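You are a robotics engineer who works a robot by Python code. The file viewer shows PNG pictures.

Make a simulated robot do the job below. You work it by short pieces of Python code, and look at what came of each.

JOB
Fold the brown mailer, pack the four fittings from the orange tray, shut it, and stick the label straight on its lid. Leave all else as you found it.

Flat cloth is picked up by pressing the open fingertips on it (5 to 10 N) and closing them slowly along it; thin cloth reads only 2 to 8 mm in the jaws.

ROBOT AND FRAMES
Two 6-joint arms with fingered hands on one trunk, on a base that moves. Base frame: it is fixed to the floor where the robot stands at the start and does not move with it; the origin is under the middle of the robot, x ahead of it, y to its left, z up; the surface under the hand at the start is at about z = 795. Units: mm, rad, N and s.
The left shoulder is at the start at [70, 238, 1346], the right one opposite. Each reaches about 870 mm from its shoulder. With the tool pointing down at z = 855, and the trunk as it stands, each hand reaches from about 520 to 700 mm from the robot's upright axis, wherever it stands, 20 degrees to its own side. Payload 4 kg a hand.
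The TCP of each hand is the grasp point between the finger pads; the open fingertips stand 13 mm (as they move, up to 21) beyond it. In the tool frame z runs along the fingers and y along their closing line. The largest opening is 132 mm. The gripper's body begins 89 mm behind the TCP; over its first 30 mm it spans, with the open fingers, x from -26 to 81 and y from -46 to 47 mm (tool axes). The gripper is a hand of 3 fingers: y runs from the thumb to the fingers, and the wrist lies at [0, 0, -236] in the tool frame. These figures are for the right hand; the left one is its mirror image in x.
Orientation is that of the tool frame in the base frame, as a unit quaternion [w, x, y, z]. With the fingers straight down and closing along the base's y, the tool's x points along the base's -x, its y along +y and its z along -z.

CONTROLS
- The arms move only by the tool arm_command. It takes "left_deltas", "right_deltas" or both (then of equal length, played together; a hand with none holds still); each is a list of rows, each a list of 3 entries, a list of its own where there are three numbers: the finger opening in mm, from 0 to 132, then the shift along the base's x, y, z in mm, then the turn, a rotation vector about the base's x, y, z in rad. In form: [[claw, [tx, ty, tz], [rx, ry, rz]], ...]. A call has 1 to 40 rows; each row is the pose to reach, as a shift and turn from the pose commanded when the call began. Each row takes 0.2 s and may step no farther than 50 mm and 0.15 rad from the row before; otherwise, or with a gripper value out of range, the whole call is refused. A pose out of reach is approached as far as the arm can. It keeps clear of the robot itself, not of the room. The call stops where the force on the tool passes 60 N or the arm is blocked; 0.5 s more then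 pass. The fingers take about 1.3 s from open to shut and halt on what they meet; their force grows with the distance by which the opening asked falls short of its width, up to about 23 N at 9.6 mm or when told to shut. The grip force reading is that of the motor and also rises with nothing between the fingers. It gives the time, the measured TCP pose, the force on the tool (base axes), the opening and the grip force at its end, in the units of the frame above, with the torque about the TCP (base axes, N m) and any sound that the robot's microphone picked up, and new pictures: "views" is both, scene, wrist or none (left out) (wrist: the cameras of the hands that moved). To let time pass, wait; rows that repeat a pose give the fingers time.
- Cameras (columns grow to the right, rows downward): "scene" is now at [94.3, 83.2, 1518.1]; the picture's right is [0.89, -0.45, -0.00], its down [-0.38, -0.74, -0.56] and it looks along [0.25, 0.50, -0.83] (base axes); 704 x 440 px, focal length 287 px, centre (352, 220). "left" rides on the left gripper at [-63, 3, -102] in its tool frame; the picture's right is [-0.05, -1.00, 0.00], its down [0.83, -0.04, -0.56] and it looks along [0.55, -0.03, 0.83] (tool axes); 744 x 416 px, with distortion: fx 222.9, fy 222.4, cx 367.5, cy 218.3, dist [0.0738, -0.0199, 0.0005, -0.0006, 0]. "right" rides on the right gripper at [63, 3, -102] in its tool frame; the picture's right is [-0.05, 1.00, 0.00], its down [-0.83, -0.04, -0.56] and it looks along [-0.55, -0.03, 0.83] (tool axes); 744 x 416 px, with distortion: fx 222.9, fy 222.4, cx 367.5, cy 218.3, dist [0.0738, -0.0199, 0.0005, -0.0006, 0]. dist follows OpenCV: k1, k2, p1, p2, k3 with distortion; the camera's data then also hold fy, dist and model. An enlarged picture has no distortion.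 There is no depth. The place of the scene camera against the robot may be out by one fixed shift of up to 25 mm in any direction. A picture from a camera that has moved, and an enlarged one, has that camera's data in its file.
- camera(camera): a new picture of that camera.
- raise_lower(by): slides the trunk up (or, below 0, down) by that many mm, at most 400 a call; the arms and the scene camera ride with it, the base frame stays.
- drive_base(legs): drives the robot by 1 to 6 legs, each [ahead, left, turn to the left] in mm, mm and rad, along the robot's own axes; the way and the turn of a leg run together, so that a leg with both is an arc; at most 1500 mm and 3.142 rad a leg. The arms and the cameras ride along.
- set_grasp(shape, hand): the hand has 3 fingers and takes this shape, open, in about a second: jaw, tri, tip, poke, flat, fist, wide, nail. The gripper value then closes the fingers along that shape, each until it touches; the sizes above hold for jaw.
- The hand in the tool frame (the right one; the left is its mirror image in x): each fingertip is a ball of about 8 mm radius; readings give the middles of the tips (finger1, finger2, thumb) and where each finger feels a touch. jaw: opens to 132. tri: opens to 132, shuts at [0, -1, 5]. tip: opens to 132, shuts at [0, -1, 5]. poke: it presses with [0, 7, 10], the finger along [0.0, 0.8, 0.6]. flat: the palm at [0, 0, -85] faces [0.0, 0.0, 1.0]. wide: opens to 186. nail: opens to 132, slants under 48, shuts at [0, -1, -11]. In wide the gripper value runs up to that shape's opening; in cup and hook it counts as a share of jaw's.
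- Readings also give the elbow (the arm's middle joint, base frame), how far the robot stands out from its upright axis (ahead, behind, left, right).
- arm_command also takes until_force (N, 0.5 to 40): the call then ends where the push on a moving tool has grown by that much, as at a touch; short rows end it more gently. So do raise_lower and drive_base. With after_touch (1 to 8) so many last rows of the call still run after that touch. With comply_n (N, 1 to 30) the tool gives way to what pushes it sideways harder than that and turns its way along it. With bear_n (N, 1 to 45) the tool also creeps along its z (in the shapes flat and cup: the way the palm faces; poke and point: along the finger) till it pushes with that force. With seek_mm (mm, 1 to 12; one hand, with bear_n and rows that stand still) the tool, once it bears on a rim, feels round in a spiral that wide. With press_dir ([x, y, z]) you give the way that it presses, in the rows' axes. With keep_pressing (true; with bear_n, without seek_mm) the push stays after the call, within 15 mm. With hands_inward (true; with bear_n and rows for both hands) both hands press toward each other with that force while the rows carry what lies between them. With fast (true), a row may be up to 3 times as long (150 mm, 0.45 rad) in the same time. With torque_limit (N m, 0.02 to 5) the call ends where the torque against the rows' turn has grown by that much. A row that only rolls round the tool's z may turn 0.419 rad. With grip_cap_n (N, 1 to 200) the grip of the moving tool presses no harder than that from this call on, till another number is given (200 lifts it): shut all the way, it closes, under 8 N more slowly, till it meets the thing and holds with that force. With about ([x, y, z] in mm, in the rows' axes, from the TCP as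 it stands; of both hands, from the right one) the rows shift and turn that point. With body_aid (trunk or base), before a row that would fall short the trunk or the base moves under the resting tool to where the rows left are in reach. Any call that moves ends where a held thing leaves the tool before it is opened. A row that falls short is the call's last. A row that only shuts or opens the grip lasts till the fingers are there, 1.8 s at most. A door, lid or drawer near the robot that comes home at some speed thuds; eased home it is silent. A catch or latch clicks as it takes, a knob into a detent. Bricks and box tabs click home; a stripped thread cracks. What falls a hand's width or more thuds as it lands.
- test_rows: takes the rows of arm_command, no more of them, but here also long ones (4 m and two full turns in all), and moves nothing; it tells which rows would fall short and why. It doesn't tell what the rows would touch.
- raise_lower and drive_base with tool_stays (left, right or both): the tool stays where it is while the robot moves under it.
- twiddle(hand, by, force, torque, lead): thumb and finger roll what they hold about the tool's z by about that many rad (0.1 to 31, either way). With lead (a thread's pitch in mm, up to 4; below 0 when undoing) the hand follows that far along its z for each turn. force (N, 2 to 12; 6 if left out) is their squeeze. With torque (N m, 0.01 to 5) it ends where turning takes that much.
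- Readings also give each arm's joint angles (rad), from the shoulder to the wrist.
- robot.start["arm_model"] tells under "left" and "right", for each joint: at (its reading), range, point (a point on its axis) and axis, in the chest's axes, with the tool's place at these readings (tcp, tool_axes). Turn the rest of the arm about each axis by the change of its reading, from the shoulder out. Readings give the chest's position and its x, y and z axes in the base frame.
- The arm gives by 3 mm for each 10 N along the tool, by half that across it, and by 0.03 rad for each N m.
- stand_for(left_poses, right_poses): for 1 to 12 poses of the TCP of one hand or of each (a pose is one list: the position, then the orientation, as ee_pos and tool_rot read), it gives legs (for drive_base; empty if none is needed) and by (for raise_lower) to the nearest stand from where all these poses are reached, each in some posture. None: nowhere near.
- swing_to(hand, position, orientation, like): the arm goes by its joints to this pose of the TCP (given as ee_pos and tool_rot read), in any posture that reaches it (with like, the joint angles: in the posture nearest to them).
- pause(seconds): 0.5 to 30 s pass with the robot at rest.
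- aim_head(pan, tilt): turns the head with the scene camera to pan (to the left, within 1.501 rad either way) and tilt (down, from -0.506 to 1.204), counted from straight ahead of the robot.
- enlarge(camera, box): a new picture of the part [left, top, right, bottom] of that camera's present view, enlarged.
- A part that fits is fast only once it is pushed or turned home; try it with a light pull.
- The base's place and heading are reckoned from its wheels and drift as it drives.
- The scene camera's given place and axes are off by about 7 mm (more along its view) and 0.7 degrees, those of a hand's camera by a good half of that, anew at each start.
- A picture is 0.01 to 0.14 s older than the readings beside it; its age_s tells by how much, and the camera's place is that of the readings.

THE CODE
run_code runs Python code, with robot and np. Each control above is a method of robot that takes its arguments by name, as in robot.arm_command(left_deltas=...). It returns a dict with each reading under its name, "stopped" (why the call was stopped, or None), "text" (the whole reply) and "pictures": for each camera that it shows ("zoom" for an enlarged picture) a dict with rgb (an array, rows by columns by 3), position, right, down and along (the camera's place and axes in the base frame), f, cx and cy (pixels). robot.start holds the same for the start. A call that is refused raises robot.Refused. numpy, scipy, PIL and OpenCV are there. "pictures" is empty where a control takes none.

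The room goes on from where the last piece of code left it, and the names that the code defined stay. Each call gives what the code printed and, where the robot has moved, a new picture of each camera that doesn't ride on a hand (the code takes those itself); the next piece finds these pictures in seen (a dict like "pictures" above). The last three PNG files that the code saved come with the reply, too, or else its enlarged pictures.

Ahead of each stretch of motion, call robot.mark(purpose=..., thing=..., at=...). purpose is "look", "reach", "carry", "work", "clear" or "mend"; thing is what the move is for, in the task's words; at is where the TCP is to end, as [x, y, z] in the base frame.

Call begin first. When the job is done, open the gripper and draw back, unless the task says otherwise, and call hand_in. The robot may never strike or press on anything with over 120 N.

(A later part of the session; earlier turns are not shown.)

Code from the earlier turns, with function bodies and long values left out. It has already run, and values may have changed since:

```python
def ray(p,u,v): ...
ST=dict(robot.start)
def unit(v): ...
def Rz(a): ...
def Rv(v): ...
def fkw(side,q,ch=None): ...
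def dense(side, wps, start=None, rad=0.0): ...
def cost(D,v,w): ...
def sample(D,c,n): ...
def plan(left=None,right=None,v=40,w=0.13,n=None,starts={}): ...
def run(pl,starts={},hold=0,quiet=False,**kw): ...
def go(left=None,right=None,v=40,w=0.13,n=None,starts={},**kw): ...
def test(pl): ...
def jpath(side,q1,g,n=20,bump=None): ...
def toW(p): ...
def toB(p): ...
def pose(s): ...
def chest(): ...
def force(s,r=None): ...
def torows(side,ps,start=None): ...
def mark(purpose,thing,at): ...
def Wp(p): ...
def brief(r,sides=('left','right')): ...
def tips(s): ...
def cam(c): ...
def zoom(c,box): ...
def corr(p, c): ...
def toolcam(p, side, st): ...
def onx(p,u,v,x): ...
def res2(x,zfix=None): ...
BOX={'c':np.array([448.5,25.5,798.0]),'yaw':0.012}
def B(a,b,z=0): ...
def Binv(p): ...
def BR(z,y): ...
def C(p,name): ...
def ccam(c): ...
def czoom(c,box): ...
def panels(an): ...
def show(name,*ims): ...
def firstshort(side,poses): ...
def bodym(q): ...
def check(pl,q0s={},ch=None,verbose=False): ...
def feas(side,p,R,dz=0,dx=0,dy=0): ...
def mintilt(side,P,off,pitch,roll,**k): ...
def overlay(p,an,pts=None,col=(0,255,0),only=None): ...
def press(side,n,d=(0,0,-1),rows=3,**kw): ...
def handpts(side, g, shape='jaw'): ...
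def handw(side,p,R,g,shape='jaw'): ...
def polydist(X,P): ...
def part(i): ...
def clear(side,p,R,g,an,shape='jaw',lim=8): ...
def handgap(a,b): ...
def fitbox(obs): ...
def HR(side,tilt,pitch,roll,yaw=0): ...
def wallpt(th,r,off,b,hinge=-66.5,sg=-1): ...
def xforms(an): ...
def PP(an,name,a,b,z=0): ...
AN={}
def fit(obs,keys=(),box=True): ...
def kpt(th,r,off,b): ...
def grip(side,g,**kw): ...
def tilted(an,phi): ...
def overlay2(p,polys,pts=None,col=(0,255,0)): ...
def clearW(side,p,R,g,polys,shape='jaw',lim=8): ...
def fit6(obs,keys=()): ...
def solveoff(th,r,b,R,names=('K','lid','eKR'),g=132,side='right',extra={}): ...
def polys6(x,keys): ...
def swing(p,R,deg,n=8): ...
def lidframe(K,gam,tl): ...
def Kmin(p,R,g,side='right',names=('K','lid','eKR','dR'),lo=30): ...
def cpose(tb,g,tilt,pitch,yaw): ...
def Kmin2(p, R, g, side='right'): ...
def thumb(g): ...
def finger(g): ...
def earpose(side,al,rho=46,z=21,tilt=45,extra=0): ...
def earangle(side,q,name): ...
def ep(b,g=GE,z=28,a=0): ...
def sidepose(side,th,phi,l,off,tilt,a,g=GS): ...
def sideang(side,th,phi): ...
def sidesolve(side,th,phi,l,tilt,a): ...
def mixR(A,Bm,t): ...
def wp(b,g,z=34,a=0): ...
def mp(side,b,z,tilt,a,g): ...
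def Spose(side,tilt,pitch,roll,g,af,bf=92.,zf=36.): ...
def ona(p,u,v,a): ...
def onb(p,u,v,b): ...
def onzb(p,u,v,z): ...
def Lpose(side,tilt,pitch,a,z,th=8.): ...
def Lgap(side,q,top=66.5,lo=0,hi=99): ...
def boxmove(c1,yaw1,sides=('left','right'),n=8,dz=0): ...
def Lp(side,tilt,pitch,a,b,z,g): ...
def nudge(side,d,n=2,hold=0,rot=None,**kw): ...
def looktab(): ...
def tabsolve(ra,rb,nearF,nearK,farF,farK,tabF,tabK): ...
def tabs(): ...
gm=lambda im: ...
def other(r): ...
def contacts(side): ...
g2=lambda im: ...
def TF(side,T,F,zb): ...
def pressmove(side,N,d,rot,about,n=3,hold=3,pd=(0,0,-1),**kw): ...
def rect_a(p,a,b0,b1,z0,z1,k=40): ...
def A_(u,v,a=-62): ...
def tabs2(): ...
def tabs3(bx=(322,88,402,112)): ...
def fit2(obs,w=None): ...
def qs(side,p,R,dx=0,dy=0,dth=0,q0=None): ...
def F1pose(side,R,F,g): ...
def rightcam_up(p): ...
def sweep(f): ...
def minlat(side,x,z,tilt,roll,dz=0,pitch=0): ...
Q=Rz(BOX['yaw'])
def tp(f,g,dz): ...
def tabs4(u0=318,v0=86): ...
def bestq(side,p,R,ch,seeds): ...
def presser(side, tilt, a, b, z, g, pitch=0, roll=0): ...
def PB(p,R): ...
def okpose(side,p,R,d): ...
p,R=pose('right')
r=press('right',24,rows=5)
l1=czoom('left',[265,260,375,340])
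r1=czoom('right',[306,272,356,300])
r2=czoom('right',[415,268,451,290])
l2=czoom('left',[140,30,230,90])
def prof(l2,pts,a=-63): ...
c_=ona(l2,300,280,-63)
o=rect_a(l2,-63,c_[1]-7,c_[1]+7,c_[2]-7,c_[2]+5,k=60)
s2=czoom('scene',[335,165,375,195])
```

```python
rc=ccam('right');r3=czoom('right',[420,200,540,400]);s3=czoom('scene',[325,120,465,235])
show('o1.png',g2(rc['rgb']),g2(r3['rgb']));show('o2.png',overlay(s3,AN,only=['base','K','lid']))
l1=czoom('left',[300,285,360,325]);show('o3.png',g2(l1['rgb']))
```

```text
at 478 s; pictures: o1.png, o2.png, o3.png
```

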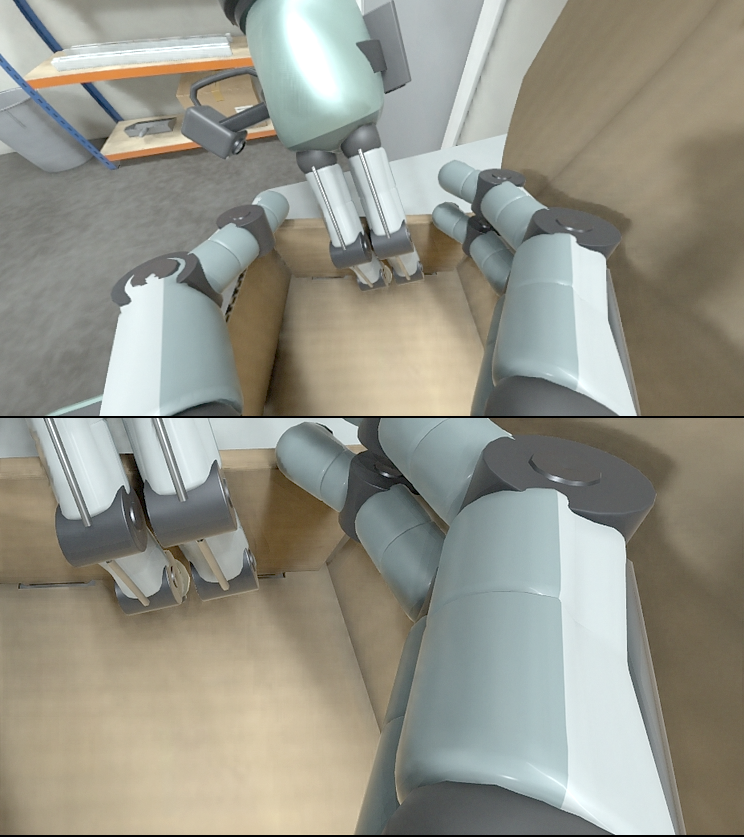

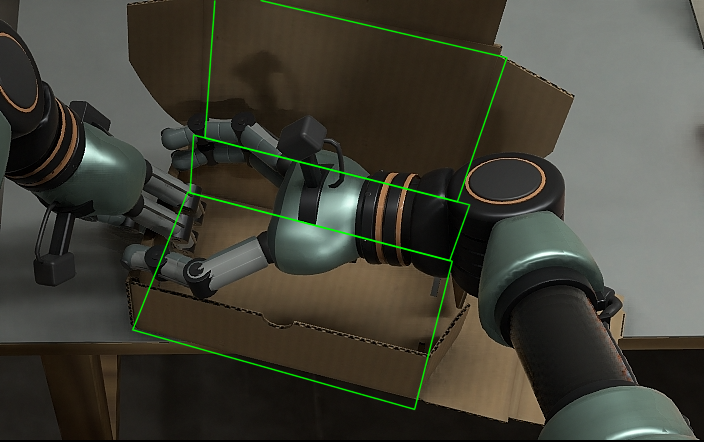

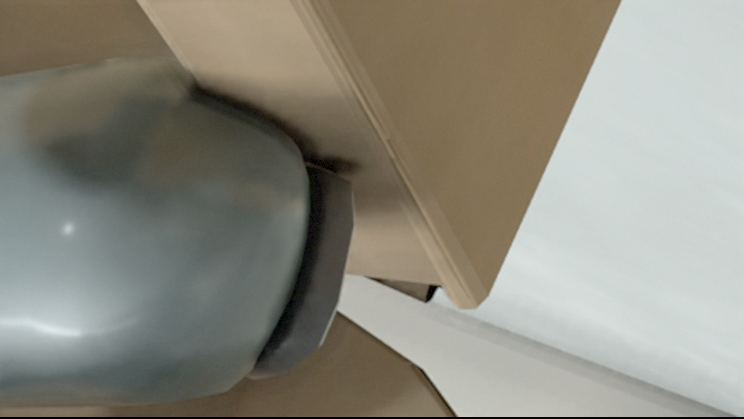

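```python
import inspect
print(BOX,AN)
for s in ['left','right']: print(s,pose(s)[0],tips(s))
a=ccam('scene');l=ccam('left');r_=ccam('right')
from PIL import Image
Image.fromarray(a['rgb']).save('o1.png');Image.fromarray(l['rgb']).save('o2.png');Image.fromarray(r_['rgb']).save('o3.png')
```

```text
{'c': array([345.42,  84.8 , 798.  ]), 'yaw': -0.3103708107293615} {'F': 88, 'K': 82, 'lid': 0, 'dR': 0.28176220098706994, 'oL': 90, 'eFL': 88, 'eKL': 88, 'sL': 75, 'iL': 105, 'eKR': 72, 'eFR': 65}
left [398.21 185.46 812.9 ] [[382.82 172.42 808.8 ]
 [405.45 166.73 817.19]
 [399.54 189.35 811.84]]
right [374.83 180.84 877.3 ] [[421.25 173.96 889.31]
 [420.04 167.79 866.55]
 [330.3  200.11 873.86]]
at 478 s; pictures: o1.png, o2.png, o3.png
```

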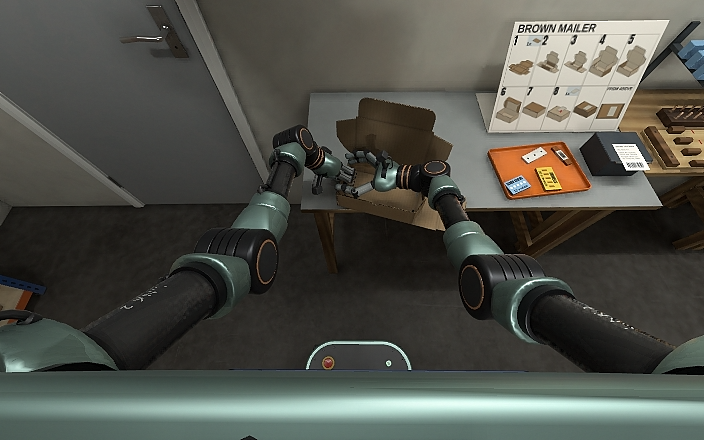

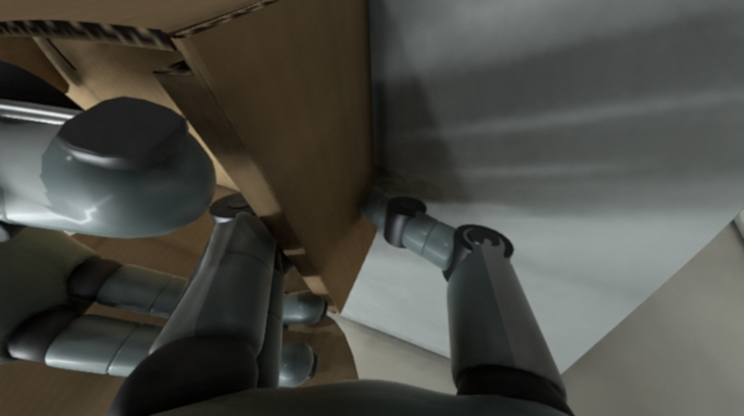

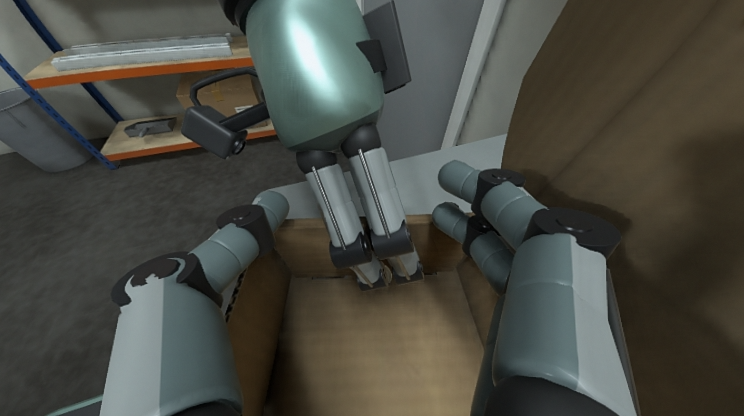

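```python
z1=czoom('right',[270,200,480,310]);z2=czoom('left',[120,10,400,360]);z3=czoom('right',[295,262,365,302]);z4=czoom('left',[140,30,230,90])
show('o1.png',g2(z1['rgb']),g2(z3['rgb']));show('o2.png',g2(z2['rgb']),g2(z4['rgb']))
for s in ['left','right']: contacts(s); print(force(s))
```

```text
[[-10.7, 10.2, 4.0], [12.6, 9.7, 4.1], [-0.1, 1.4, 1.1]]
[  9.9 100.5  11.5] n [0.18 0.98 0.12] 5.8
[ 31.8 102.   19.3] n [-0.05  1.    0.01] 5.7
[ 19.7 110.3  14.4] n [ 0.01 -0.99  0.1 ] 5.9
[-0.93  3.78 16.4 ]
[None, [-15.5, 45.1, 10.0], None]
[ 44.5 105.4  63.6] n [-0.19  0.58 -0.79] 6.2
[-1.16 -1.59 21.5 ]
at 478 s; pictures: o1.png, o2.png
```

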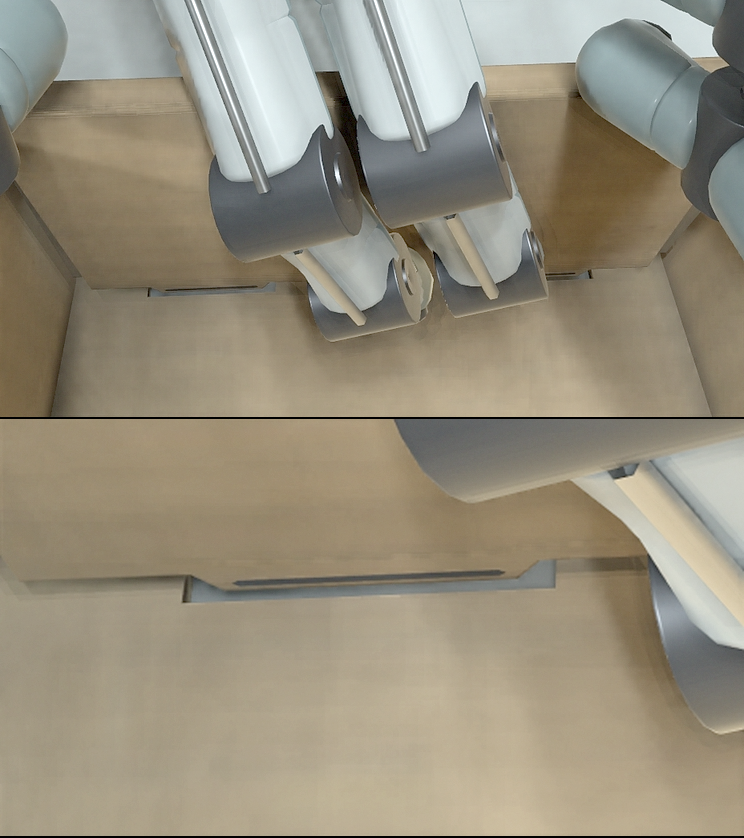

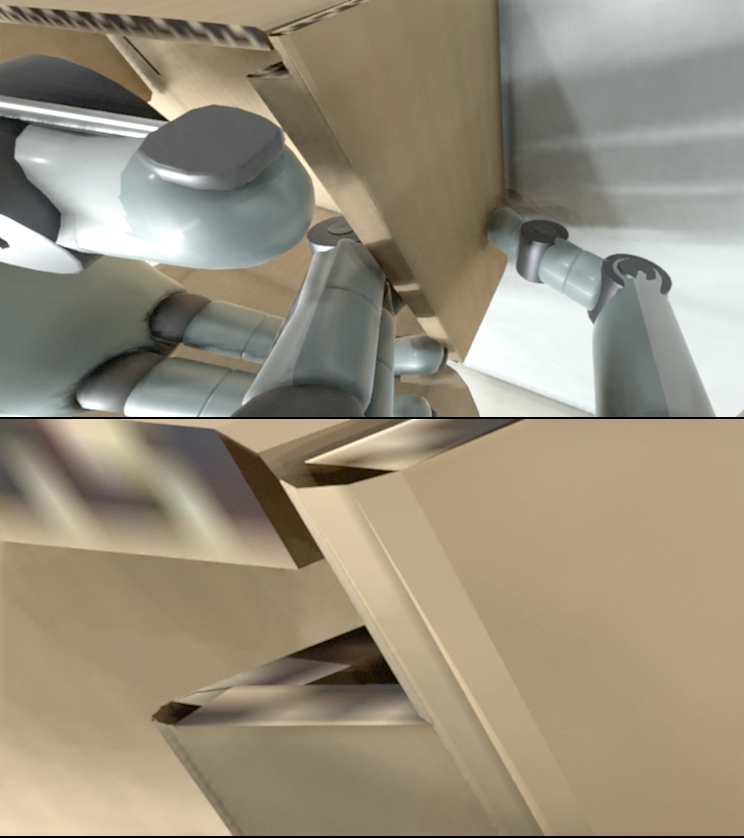

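```python
print(Binv(z4['position']).round(1),Binv(z3['position']).round(1))
for a_ in (-63,-61,-65):
    print(a_);prof(z4,{'in':(160,305),'out':(428,303),'w0':(160,296),'w1':(365,210)},a_)
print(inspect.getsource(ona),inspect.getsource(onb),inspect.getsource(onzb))
# slot near edge on base top
for zt in (0,-1,-2):
    print(zt,[onzb(z3,u,v,zt).round(2) for u,v in[(184,184),(554,168),(190,158),(554,141),(235,164),(503,153),(225,172),(520,160),(20,162)]])
r=robot.pause(seconds=0.5) if False else None
print([k for k in ST.keys()])
```

```text
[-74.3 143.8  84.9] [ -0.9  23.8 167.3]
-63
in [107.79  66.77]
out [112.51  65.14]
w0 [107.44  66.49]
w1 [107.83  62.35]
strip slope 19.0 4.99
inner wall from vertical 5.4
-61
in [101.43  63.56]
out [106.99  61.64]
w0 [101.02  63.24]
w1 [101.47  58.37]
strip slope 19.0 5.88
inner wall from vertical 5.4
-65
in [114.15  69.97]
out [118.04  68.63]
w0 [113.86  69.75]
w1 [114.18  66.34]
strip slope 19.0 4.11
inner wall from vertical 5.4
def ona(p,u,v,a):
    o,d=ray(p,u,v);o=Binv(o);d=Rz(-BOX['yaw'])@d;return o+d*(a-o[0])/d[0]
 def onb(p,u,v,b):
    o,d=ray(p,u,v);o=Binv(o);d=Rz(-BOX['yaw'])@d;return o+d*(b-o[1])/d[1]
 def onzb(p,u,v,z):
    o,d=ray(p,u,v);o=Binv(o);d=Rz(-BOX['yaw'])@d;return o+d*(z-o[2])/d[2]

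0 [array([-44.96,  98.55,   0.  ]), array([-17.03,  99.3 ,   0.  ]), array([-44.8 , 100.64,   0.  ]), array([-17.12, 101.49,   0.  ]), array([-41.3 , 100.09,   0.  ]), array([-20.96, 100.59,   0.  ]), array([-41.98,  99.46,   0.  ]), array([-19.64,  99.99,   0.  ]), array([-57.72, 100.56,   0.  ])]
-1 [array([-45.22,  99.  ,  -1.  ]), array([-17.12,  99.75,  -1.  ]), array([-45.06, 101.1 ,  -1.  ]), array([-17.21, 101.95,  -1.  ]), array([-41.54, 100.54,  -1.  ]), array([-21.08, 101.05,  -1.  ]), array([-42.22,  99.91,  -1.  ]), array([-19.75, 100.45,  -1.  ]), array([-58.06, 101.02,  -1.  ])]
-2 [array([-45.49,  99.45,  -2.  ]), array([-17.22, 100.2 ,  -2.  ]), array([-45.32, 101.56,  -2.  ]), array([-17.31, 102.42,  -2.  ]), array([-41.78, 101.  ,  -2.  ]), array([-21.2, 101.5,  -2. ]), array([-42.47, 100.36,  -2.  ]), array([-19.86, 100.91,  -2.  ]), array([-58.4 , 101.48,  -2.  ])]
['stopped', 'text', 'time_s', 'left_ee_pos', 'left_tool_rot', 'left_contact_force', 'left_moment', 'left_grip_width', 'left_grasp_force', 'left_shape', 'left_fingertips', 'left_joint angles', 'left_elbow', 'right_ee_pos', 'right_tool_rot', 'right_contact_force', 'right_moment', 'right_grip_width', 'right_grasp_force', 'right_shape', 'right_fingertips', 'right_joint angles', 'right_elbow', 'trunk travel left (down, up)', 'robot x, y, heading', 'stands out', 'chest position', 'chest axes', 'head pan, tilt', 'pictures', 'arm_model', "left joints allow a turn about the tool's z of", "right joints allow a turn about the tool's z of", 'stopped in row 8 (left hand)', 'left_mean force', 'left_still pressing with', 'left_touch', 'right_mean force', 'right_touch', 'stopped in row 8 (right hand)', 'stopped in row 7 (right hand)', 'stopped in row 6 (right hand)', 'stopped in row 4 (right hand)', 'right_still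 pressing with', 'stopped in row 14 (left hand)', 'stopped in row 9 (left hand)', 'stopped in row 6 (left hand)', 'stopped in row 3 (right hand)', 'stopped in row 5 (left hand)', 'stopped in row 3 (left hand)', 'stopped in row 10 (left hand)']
at 478 s; pictures: none, as the robot has not moved
```

```python
def strip():
    z=czoom('left',[140,30,230,90]);t=czoom('right',[295,262,365,302]);return z,t
print(ST['left_grip_width'],ST.get('right_still pressing with'))
mark('work','left side wall tabs',pose('left')[0])
r=press('left',3,rows=5,grip_cap_n=4);other(r)
for s in ['left','right']: contacts(s)
z4,z3=strip();show('o1.png',g2(z4['rgb']),g2(z3['rgb']))
```

```text
11.2 9
t 479.3 stopped: None
  left [397.2 183.8 814. ] F [2.1 1.2 3.2] M [ 0.04 -0.02  0.02] w 9.3 gf 4.0
  right [374.8 182.5 877.9] F [-4.6 -0.4 23.8] M [-0.23 -1.03 -0.03] w 77.3 gf 0.1
  > left_mean force: [1.14, 1.69, 6.07]
  > left_touch: [[-11.1, 9.0, 2.9], [12.2, 9.2, 4.4], [0.1, -1.2, 3.9]]
  > right_mean force: [-3.64, -1.01, 23.23]
  > right_touch: [-, [-16.0, 45.7, 10.6], -]
[]
[[-11.1, 9.0, 2.9], [12.2, 9.2, 4.4], [0.1, -1.2, 3.9]]
[  8.7 100.2  13. ] n [0.06 0.99 0.15] 7.3
[ 31.1 100.5  19.6] n [-0.09  0.99 -0.08] 6.1
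[ 20.5 109.8  12.2] n [ 0.09 -1.    0.02] 7.4
[None, [-16.0, 45.7, 10.6], None]
[ 44.6 107.6  63.6] n [ 0.14  0.61 -0.78] 6.4
at 479 s; pictures: scene, o1.png
```

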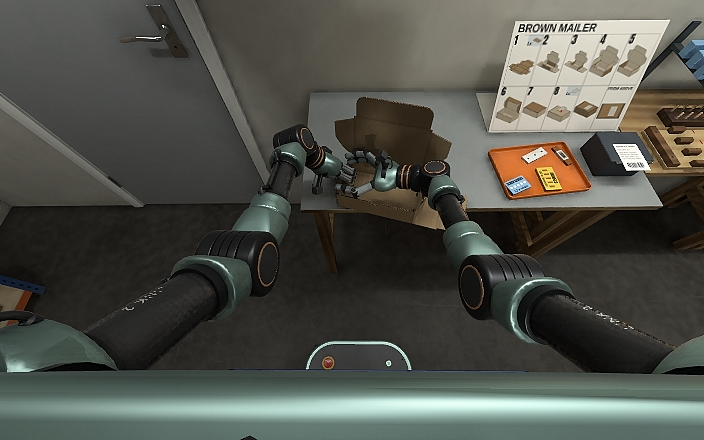

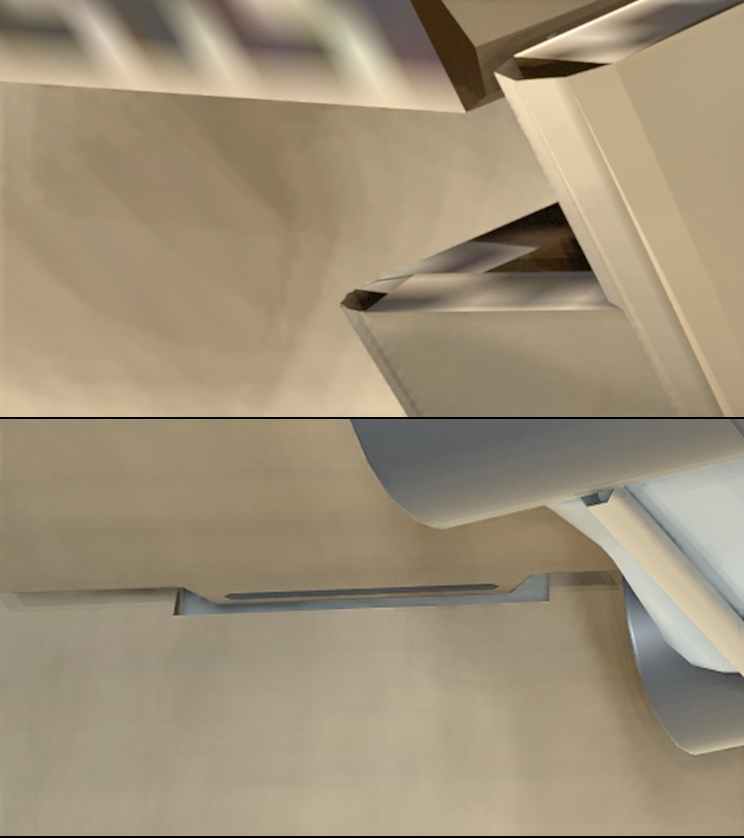

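```python
print({k:np.round(v,1).tolist() for k,v in PP.items()} if isinstance(PP,dict) else PP)
s1=czoom('scene',[320,130,470,235]);r1=czoom('right',[400,140,560,330]);r2=czoom('right',[200,170,360,330]);l1=czoom('left',[270,270,390,380])
show('o1.png',g2(s1['rgb']));show('o2.png',g2(r1['rgb']),g2(r2['rgb']));show('o3.png',g2(l1['rgb']))
```

```text
<function PP at 0x7fdc57b20fe0>
at 479 s; pictures: o1.png, o2.png, o3.png
```

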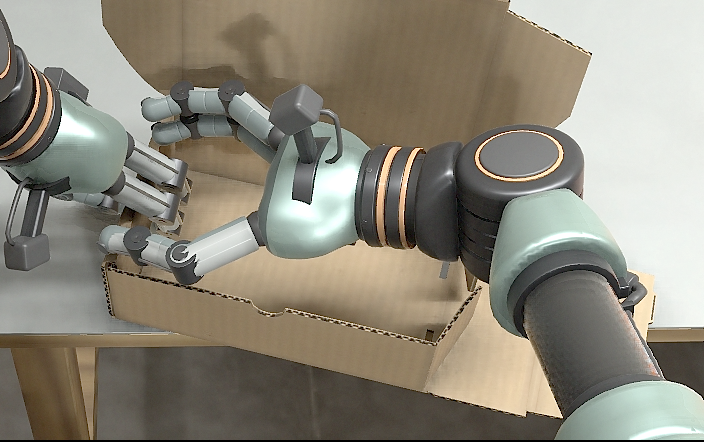

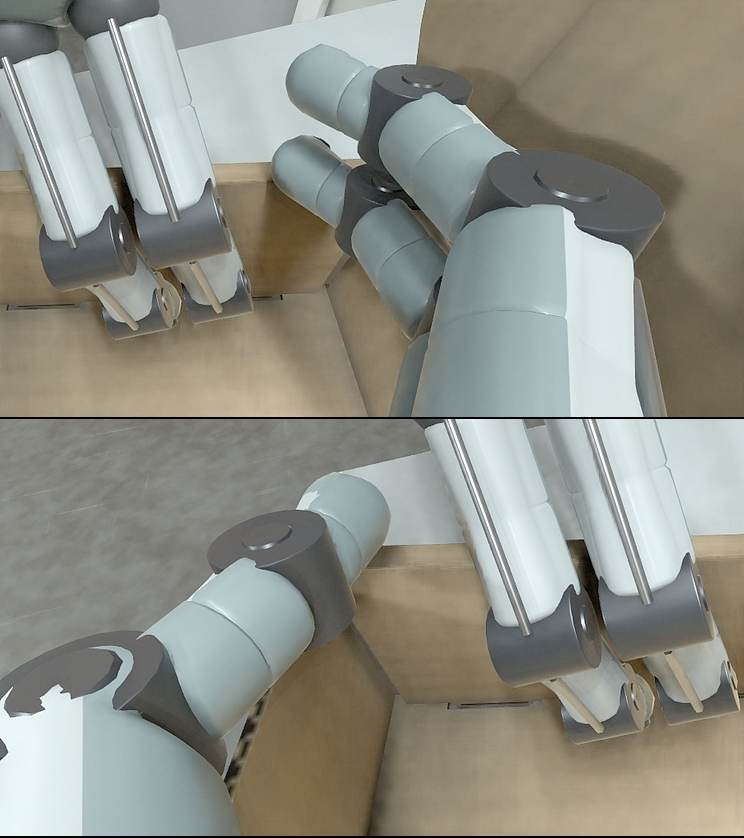

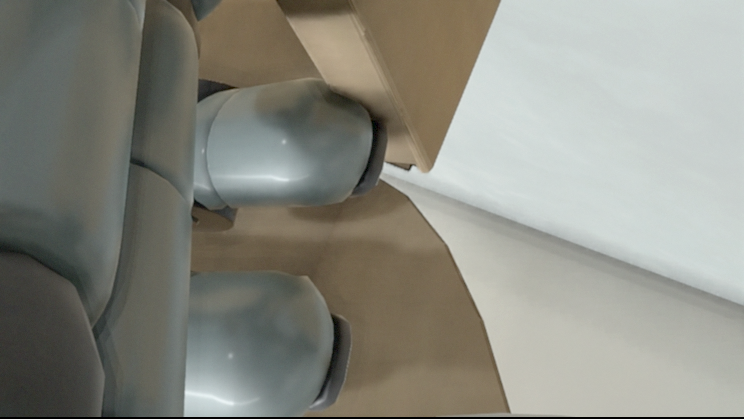

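```python
r1=czoom('right',[440,235,510,295]);r2=czoom('right',[250,230,320,295])
show('o2.png',g2(r1['rgb']),g2(r2['rgb']))
```

```text
at 479 s; pictures: o2.png
```

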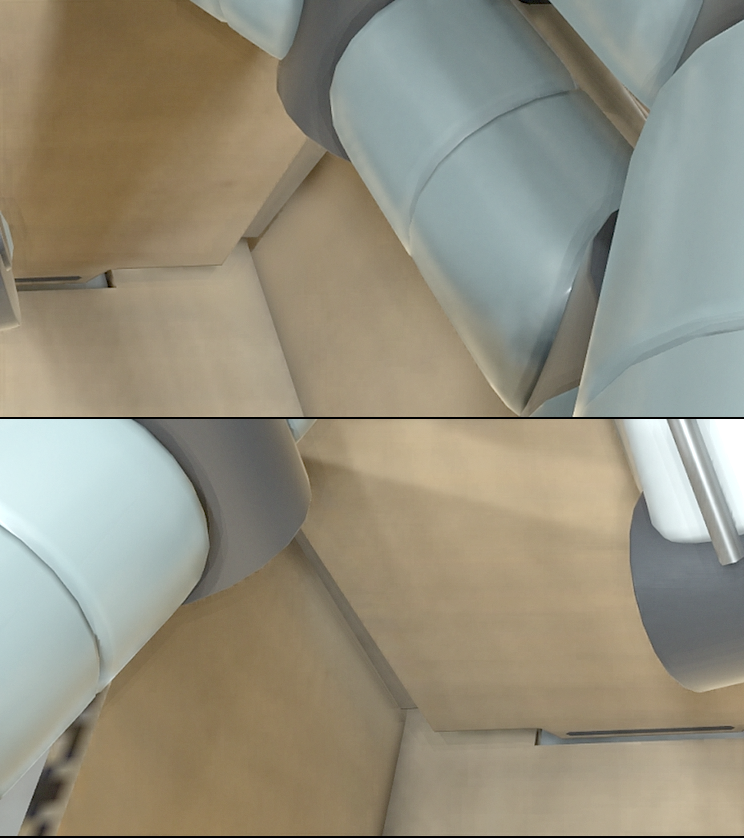

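```python
for nm,p_,pts in(('back',r1,[(257,240),(328,153)]),('front',r2,[(401,289),(297,120)]),('backInner',r1,[(222,265),(308,139)]),('frontInner',r2,[(436,312),(303,110)])):
    P=[onb(p_,u,v,105.3 if 'Inner' not in nm else 101.3) for u,v in pts];d=P[1]-P[0]
    print(nm,np.round(P,1).tolist(),np.degrees(np.arctan2(d[0],d[2])).round(1))
print(tips('left'),tips('right'));print([Binv(t).round(1) for t in tips('left')],[Binv(t).round(1) for t in tips('right')])
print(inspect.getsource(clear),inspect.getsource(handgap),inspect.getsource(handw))
```

```text
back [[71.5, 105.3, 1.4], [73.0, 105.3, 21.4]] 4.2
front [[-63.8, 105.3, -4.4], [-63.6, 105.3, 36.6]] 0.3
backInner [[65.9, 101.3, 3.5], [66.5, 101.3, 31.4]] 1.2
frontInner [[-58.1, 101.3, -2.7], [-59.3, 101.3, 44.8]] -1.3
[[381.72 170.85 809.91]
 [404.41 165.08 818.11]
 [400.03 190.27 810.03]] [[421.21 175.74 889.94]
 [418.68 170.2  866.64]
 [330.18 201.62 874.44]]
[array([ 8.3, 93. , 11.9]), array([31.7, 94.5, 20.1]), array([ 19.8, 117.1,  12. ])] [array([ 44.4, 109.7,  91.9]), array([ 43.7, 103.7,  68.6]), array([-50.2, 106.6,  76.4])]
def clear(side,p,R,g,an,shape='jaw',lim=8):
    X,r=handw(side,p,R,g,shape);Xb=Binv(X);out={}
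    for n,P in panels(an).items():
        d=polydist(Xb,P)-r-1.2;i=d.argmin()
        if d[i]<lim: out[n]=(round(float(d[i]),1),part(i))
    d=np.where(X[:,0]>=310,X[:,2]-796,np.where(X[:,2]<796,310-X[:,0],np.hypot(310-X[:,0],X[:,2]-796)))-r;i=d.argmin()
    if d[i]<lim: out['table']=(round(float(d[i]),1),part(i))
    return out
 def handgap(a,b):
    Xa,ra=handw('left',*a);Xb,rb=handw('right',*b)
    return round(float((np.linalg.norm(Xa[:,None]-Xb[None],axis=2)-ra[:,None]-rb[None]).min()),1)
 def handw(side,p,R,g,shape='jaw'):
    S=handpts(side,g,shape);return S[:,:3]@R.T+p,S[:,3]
at 479 s; pictures: none, as the robot has not moved
```

```python
def look3(name='o1.png'):
    global z4,z3,r1
    z4=czoom('left',[140,30,230,90]);z3=czoom('right',[295,255,365,295]);r1=czoom('right',[440,225,510,285])
    show(name,g2(z4['rgb']),g2(z3['rgb']),g2(r1['rgb']))
mark('work','left side wall tabs',pose('right')[0]+Rz(BOX['yaw'])@[0,4,0])
r=press('right',2,rows=3);other(r);contacts('right')
look3()
```

```text
t 480.5 stopped: None
  left [397.6 183.5 813.5] F [-1.4  1.6  4.4] M [ 0.    0.02 -0.02] w 8.5 gf 3.7
  right [372.9 180.9 880.3] F [-2.7 -0.1  5.6] M [-0.06 -0.19 -0.04] w 79.6 gf 0.1
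  > left_mean force: [-0.29, 1.01, 4.38]
  > left_touch: [[-11.5, 9.2, 3.9], [11.7, 9.2, 3.9], [0.0, -0.2, 4.9]]
  > right_mean force: [-3.28, -1.06, 10.17]
  > right_touch: [-, [-16.0, 48.5, 9.1], -]
[]
[None, [-16.0, 48.5, 9.1], None]
[ 45.6 103.8  64.9] n [-0.05  0.52 -0.85] 5.2
at 481 s; pictures: scene, o1.png
```

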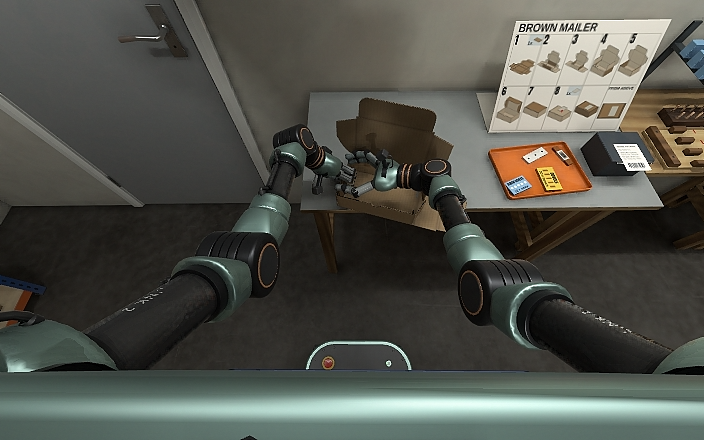

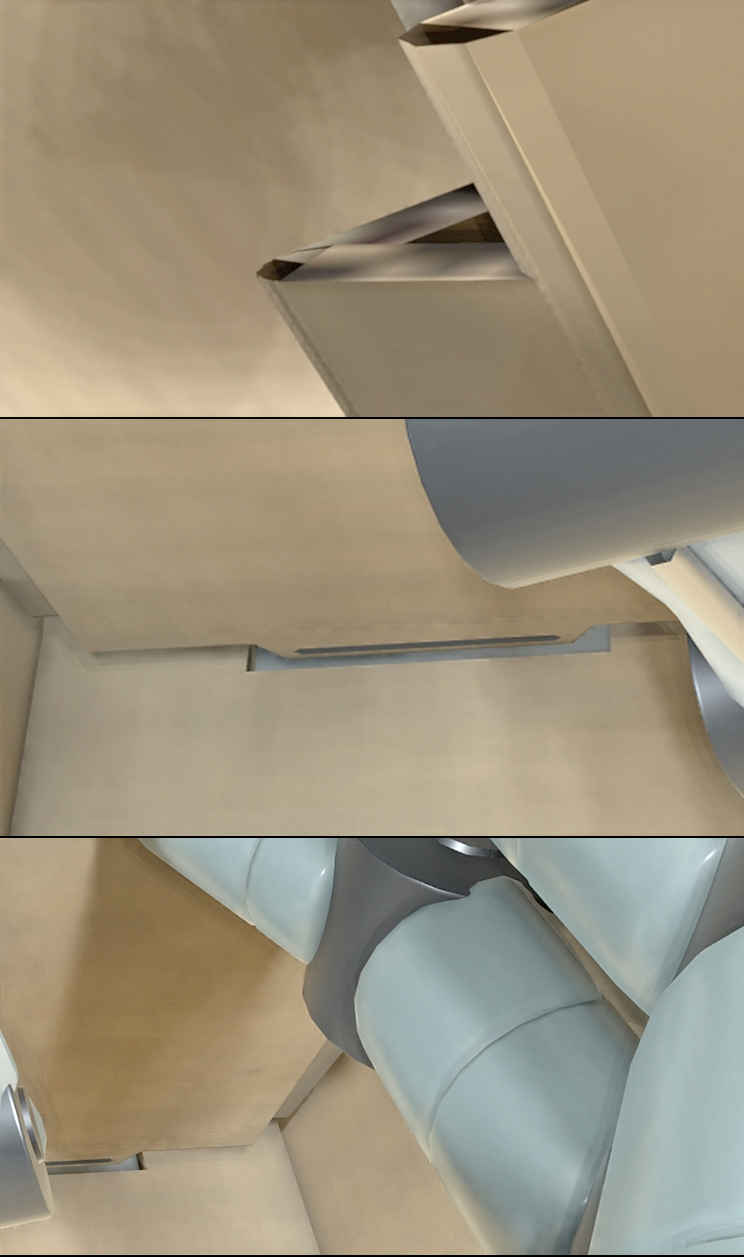

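```python
zf=czoom('left',[130,10,400,350]);Image.fromarray(g2(zf['rgb'])).save('o1.png')
y0=BOX['yaw']
for y in (-0.31,-0.284,-0.27):
    BOX['yaw']=y;P0=Binv(z4['position']);a_=P0[0]+13
    print(y,P0.round(1));prof(z4,{'in':(272,280),'out':(530,279),'w0':(290,252),'w1':(472,184)},a_)
    e=ona(z4,585,0,a_-3.5)-ona(z4,515,31,a_-3.5);print('outer edge from vertical',np.degrees(np.arctan2(-e[1],-e[2])).round(1))
BOX['yaw']=y0
def plane_n(p,u0,v0,u1,v1):
    n=np.cross(ray(p,u0,v0)[1],ray(p,u1,v1)[1]);return n/np.linalg.norm(n)
for L in [(258,275,345,417),(400,40,610,417)]:
    n=plane_n(z4,*L);d=np.cross(n,[0,0,1]);d*=np.sign(d[0]);print('yaw of line',np.arctan2(d[1],d[0]))
```

```text
-0.31 [-74.1 142.7  87.5]
in [101.75  64.14]
out [107.2   62.33]
w0 [100.81  62.9 ]
w1 [101.6   58.58]
strip slope 18.3 5.74
inner wall from vertical 10.3
outer edge from vertical 4.1
-0.284 [-70.4 144.5  87.5]
in [99.61 62.05]
out [106.01  60.4 ]
w0 [98.5  60.64]
w1 [99.43 55.98]
strip slope 14.4 6.6
inner wall from vertical 11.3
outer edge from vertical 4.5
-0.27 [-68.3 145.5  87.5]
in [98.11 60.75]
out [105.12  59.23]
w0 [96.88 59.24]
w1 [97.91 54.37]
strip slope 12.3 7.18
inner wall from vertical 12.0
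outer edge from vertical 4.7
yaw of line -0.34701113988727056
yaw of line -0.23567095231859198
at 481 s; pictures: o1.png
```

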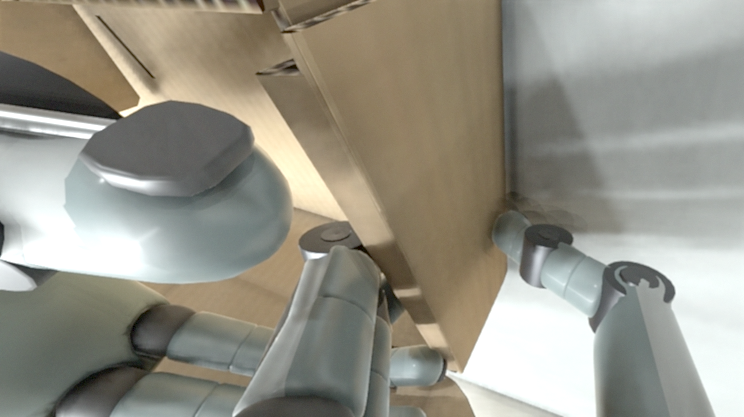

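```python
from scipy.ndimage import map_coordinates
def fitedge(p,u0,v0,u1,v1,w=4,n=40,ch=None):
    im=p['rgb'].astype(float);P0=np.array([u0,v0],float);P1=np.array([u1,v1],float);t=(P1-P0)/np.linalg.norm(P1-P0);nn=np.array([-t[1],t[0]])
    ss=np.arange(-w,w+.01,.25);pts=[]
    for f in np.linspace(0,1,n):
        c=P0+(P1-P0)*f;acc=0
        for dt in(-1,0,1):
            X=c+dt*t+ss[:,None]*nn
            acc=acc+np.stack([map_coordinates(im[...,k],[X[:,1],X[:,0]],order=1,mode='nearest') for k in range(3)],1)
        g=np.linalg.norm(np.gradient(acc,axis=0),axis=1);g=np.convolve(g,np.ones(5)/5,'same');i=g.argmax();lo,hi=max(0,i-5),i+6
        s=(g[lo:hi]**2*ss[lo:hi]).sum()/(g[lo:hi]**2).sum();pts.append((f,s))
    pts=np.array(pts);wt=np.ones(n)
    for _ in range(5):
        co=np.polyfit(pts[:,0],pts[:,1],1,w=wt);res=pts[:,1]-np.polyval(co,pts[:,0]);wt=1/(1+(res/.4)**2)
    A=P0+nn*co[1];Bq=P1+nn*(co[0]+co[1]);return (A[0],A[1],Bq[0],Bq[1]),np.median(np.abs(res))
Ls={}
for k,L in dict(base=(502,5,505,185),backe=(503,262,464,365),top=(285,36,345,155),top2=(440,338,456,368),inner=(262,80,345,215),fronte=(295,29,365,5)).items():
    Ls[k],e=fitedge(zf,*L,w=3);print(k,np.round(Ls[k],1),round(e,2))
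N={k:plane_n(zf,*L) for k,L in Ls.items()}
for k in('base','top','inner'):
    d=np.cross(N[k],[0,0,1]);d*=np.sign(d[0]);print(k,'yaw',np.arctan2(d[1],d[0]).round(4))
for k in('top','inner'):
    d=np.cross(N[k],N['base']);d/=np.linalg.norm(d)*np.sign(d[0]);print(k,d.round(4),np.arctan2(d[1],d[0]).round(4))
    for e in('backe','fronte'):
        u=np.cross(N[e],d);u/=np.linalg.norm(u)*np.sign(u[2]);bb=np.cross([0,0,1],d);print('  ',e,'lean',np.degrees(np.arctan2(u@bb,u[2])).round(1))
    u=np.cross(plane_n(z4,272,280,530,279),d);u/=np.linalg.norm(u)*np.sign(u@bb);print('   strip slope',np.degrees(np.arctan2(-u[2],u@bb)).round(1))
```

```text
base [501.5   5.  505.3 185. ] 0.08
backe [505.1 262.8 466.3 365.9] 0.18
top [283.7  36.7 345.8 154.6] 0.16
top2 [442.  336.9 457.9 367. ] 0.18
inner [259.7  81.4 344.8 215.1] 0.07
fronte [295.8  31.4 364.8   4.4] 0.43
base yaw -0.292
top yaw -0.284
inner yaw -0.3041
top [ 0.96 -0.29 -0.01] -0.2952
   backe lean 4.3
   fronte lean -2.9
   strip slope 15.8
inner [ 0.96 -0.28  0.01] -0.2883
   backe lean 4.5
   fronte lean 1.1
   strip slope 15.5
at 481 s; pictures: none, as the robot has not moved
```

```python
BOX['yaw']=-0.291;Q=Rz(BOX['yaw'])
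z3old,z4old=z3,z4
mark('work','left side wall tabs',pose('left')[0])
r=grip('left',14);print(r['text'])
look3()
```

```text
t 483.3 stopped: None
  left [397.6 184.8 817. ] F [ 0.3 -1.6  0.8] M [-0.01 -0.02 -0.01] w 13.7 gf 0.1
  > left_mean force: [0.02, -0.32, 0.21]
  > left_touch: [-, [12.2, 9.0, 2.8], [-5.1, -16.9, 13.8]]
  > right_mean force: [-1.46, -0.48, 5.5]
  > right_touch: [-, [-15.4, 49.4, 10.8], -]
time_s: 483.3
left_ee_pos: [358.0, 675.2, 817.0]
left_tool_rot: [0.2, 0.965, -0.058, 0.159]
left_contact_force: [0.6, -1.5, 0.8]
left_mean force: [0.02, -0.32, 0.21]
left_moment: [-0.01, -0.02, -0.01]
left_grip_width: 13.7
left_grasp_force: 0.1
left_shape: wide
left_fingertips: [[-12.2, 15.3, 5.2], [12.6, 16.3, 6.0], [-0.6, -15.3, 3.8]]
left_touch: [-, [12.2, 9.0, 2.8], [-5.1, -16.9, 13.8]]
left_joint angles: [0.576, -0.155, 0.0, 0.843, 0.349, -1.196, -1.92]
left_elbow: [-14.5, 745.4, 1098.3]
right_ee_pos: [336.0, 667.3, 881.0]
right_tool_rot: [-0.391, 0.596, 0.545, 0.441]
right_contact_force: [0.2, 0.2, 6.0]
right_mean force: [-1.46, -0.48, 5.5]
right_moment: [0.05, -0.26, 0.01]
right_grip_width: 79.1
right_grasp_force: 0.0
right_shape: wide
right_fingertips: [[11.7, 46.8, 4.4], [-12.2, 47.6, 4.8], [0.2, -48.4, 4.9]]
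right_touch: [-, [-15.4, 49.4, 10.8], -]
right_joint angles: [0.45, -0.117, 0.0, 0.824, 1.251, -1.121, -0.197]
right_elbow: [25.6, 357.2, 1073.8]
left joints allow a turn about the tool's z of: [1.047, -4.887]
trunk travel left (down, up): [-792.0, 148.0]
robot x, y, heading: [-238.9, 504.9, 0.203]
stands out: [661.0, 244.0, 300.0, 299.0]
chest position: [-237.7, 506.3, 1347.6]
chest axes: [[0.9793, 0.2024, -0.002], [-0.2024, 0.9793, 0.0002], [0.0021, 0.0002, 1.0]]
head pan, tilt: [0.0, 1.098]
at 483 s; pictures: scene, o1.png
```

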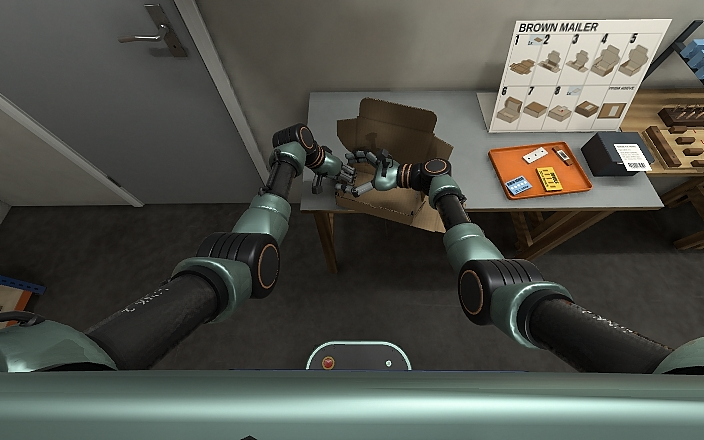

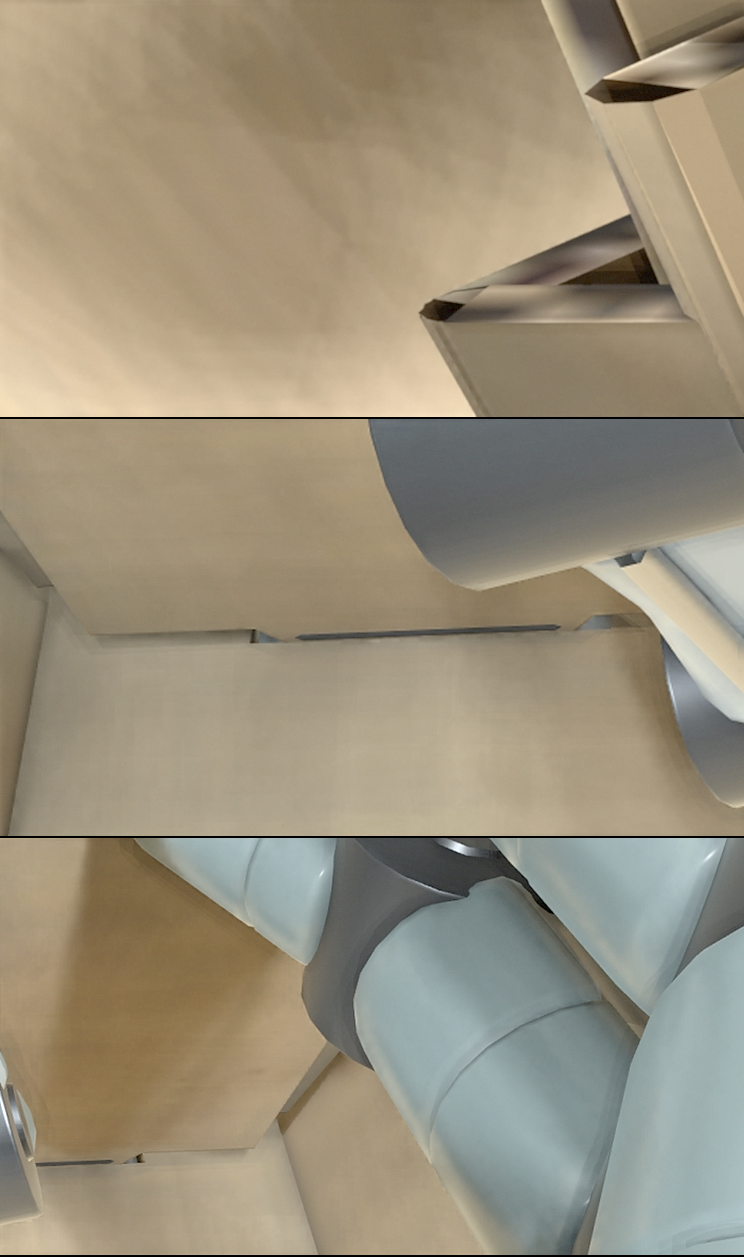

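```python
r1=czoom('right',[440,225,510,285]);r2=czoom('right',[240,225,310,285]);zf=czoom('left',[100,0,330,130])
show('o2.png',g2(r1['rgb']),g2(r2['rgb']),g2(zf['rgb']))
s1=czoom('scene',[330,175,450,235]);Image.fromarray(g2(s1['rgb'])).save('o1.png')
```

```text
at 483 s; pictures: o2.png, o1.png
```

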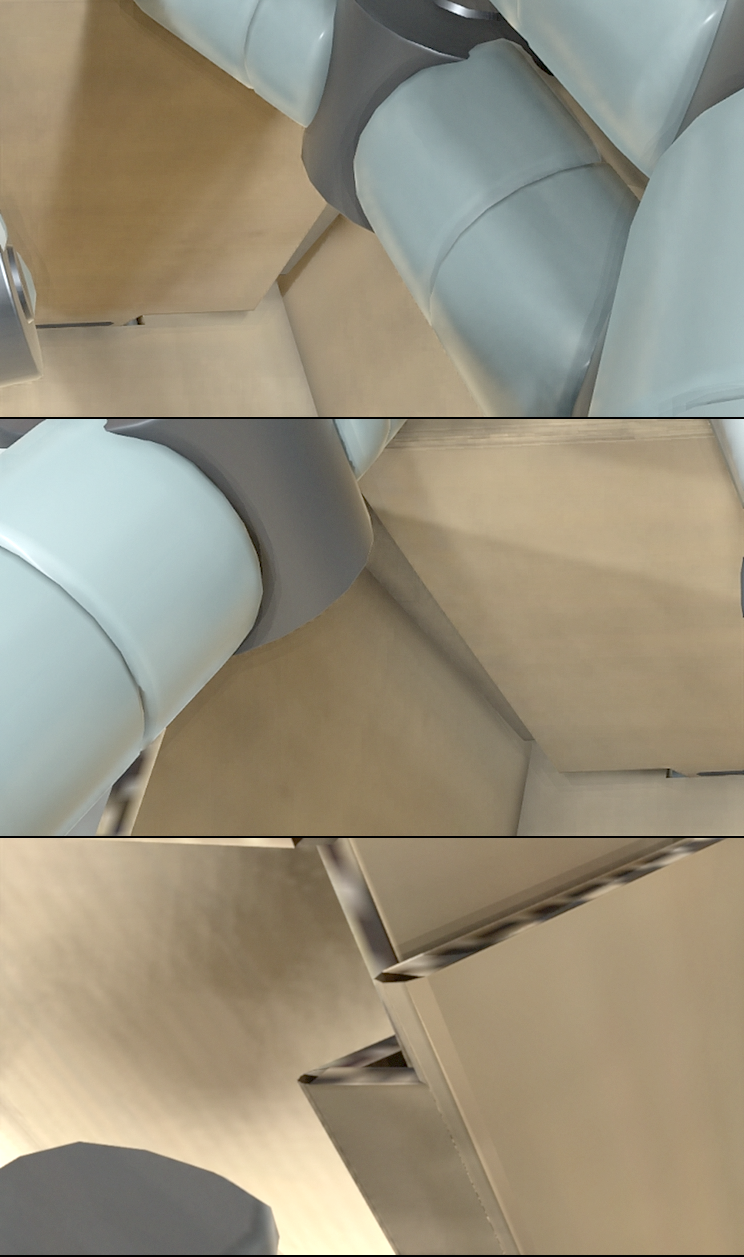

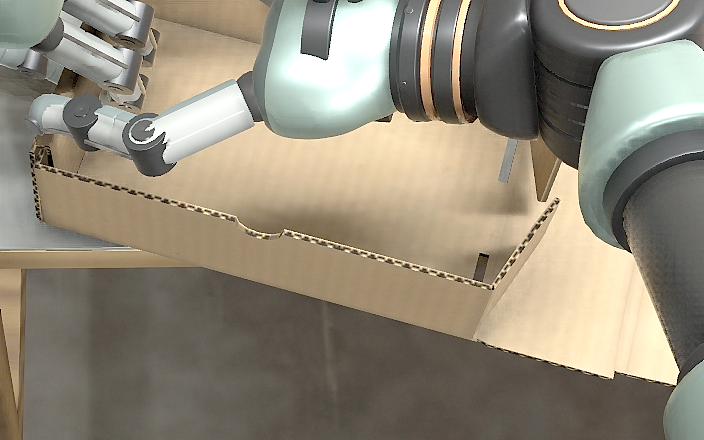

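```python
for nm,p_,pts in(('back',r1,[(284,293),(344,222)]),('back2',r1,[(286,273),(338,214)]),('front',r2,[(525,322),(372,152)]),('backInner',r1,[(255,308),(326,205)]),('frontInner',r2,[(562,351),(374,98)])):
    L,e=fitedge(p_,*pts[0],*pts[1],w=3)
    P=[onb(p_,u,v,104 if 'Inner' not in nm else 100.5) for u,v in(L[:2],L[2:])];d=P[1]-P[0]
    print(nm,np.round(P,1).tolist(),np.degrees(np.arctan2(d[0],d[2])).round(1),round(e,2))
s2=czoom('scene',[340,85,470,175]);Image.fromarray(g2(s2['rgb'])).save('o1.png')
z=czoom('right',[460,240,500,275]);Image.fromarray(g2(z['rgb'])).save('o2.png')
```

```text
back [[74.9, 104.0, -2.9], [76.1, 104.0, 14.8]] 3.9 0.33
back2 [[73.7, 104.0, 2.4], [75.3, 104.0, 16.3]] 6.4 0.04
front [[-58.1, 104.0, 4.3], [-62.1, 104.0, 42.6]] -5.8 0.95
backInner [[69.4, 100.5, 1.1], [70.2, 100.5, 25.1]] 1.8 0.05
frontInner [[-53.9, 100.5, 3.2], [-55.7, 100.5, 57.2]] -2.0 0.24
at 483 s; pictures: o1.png, o2.png
```

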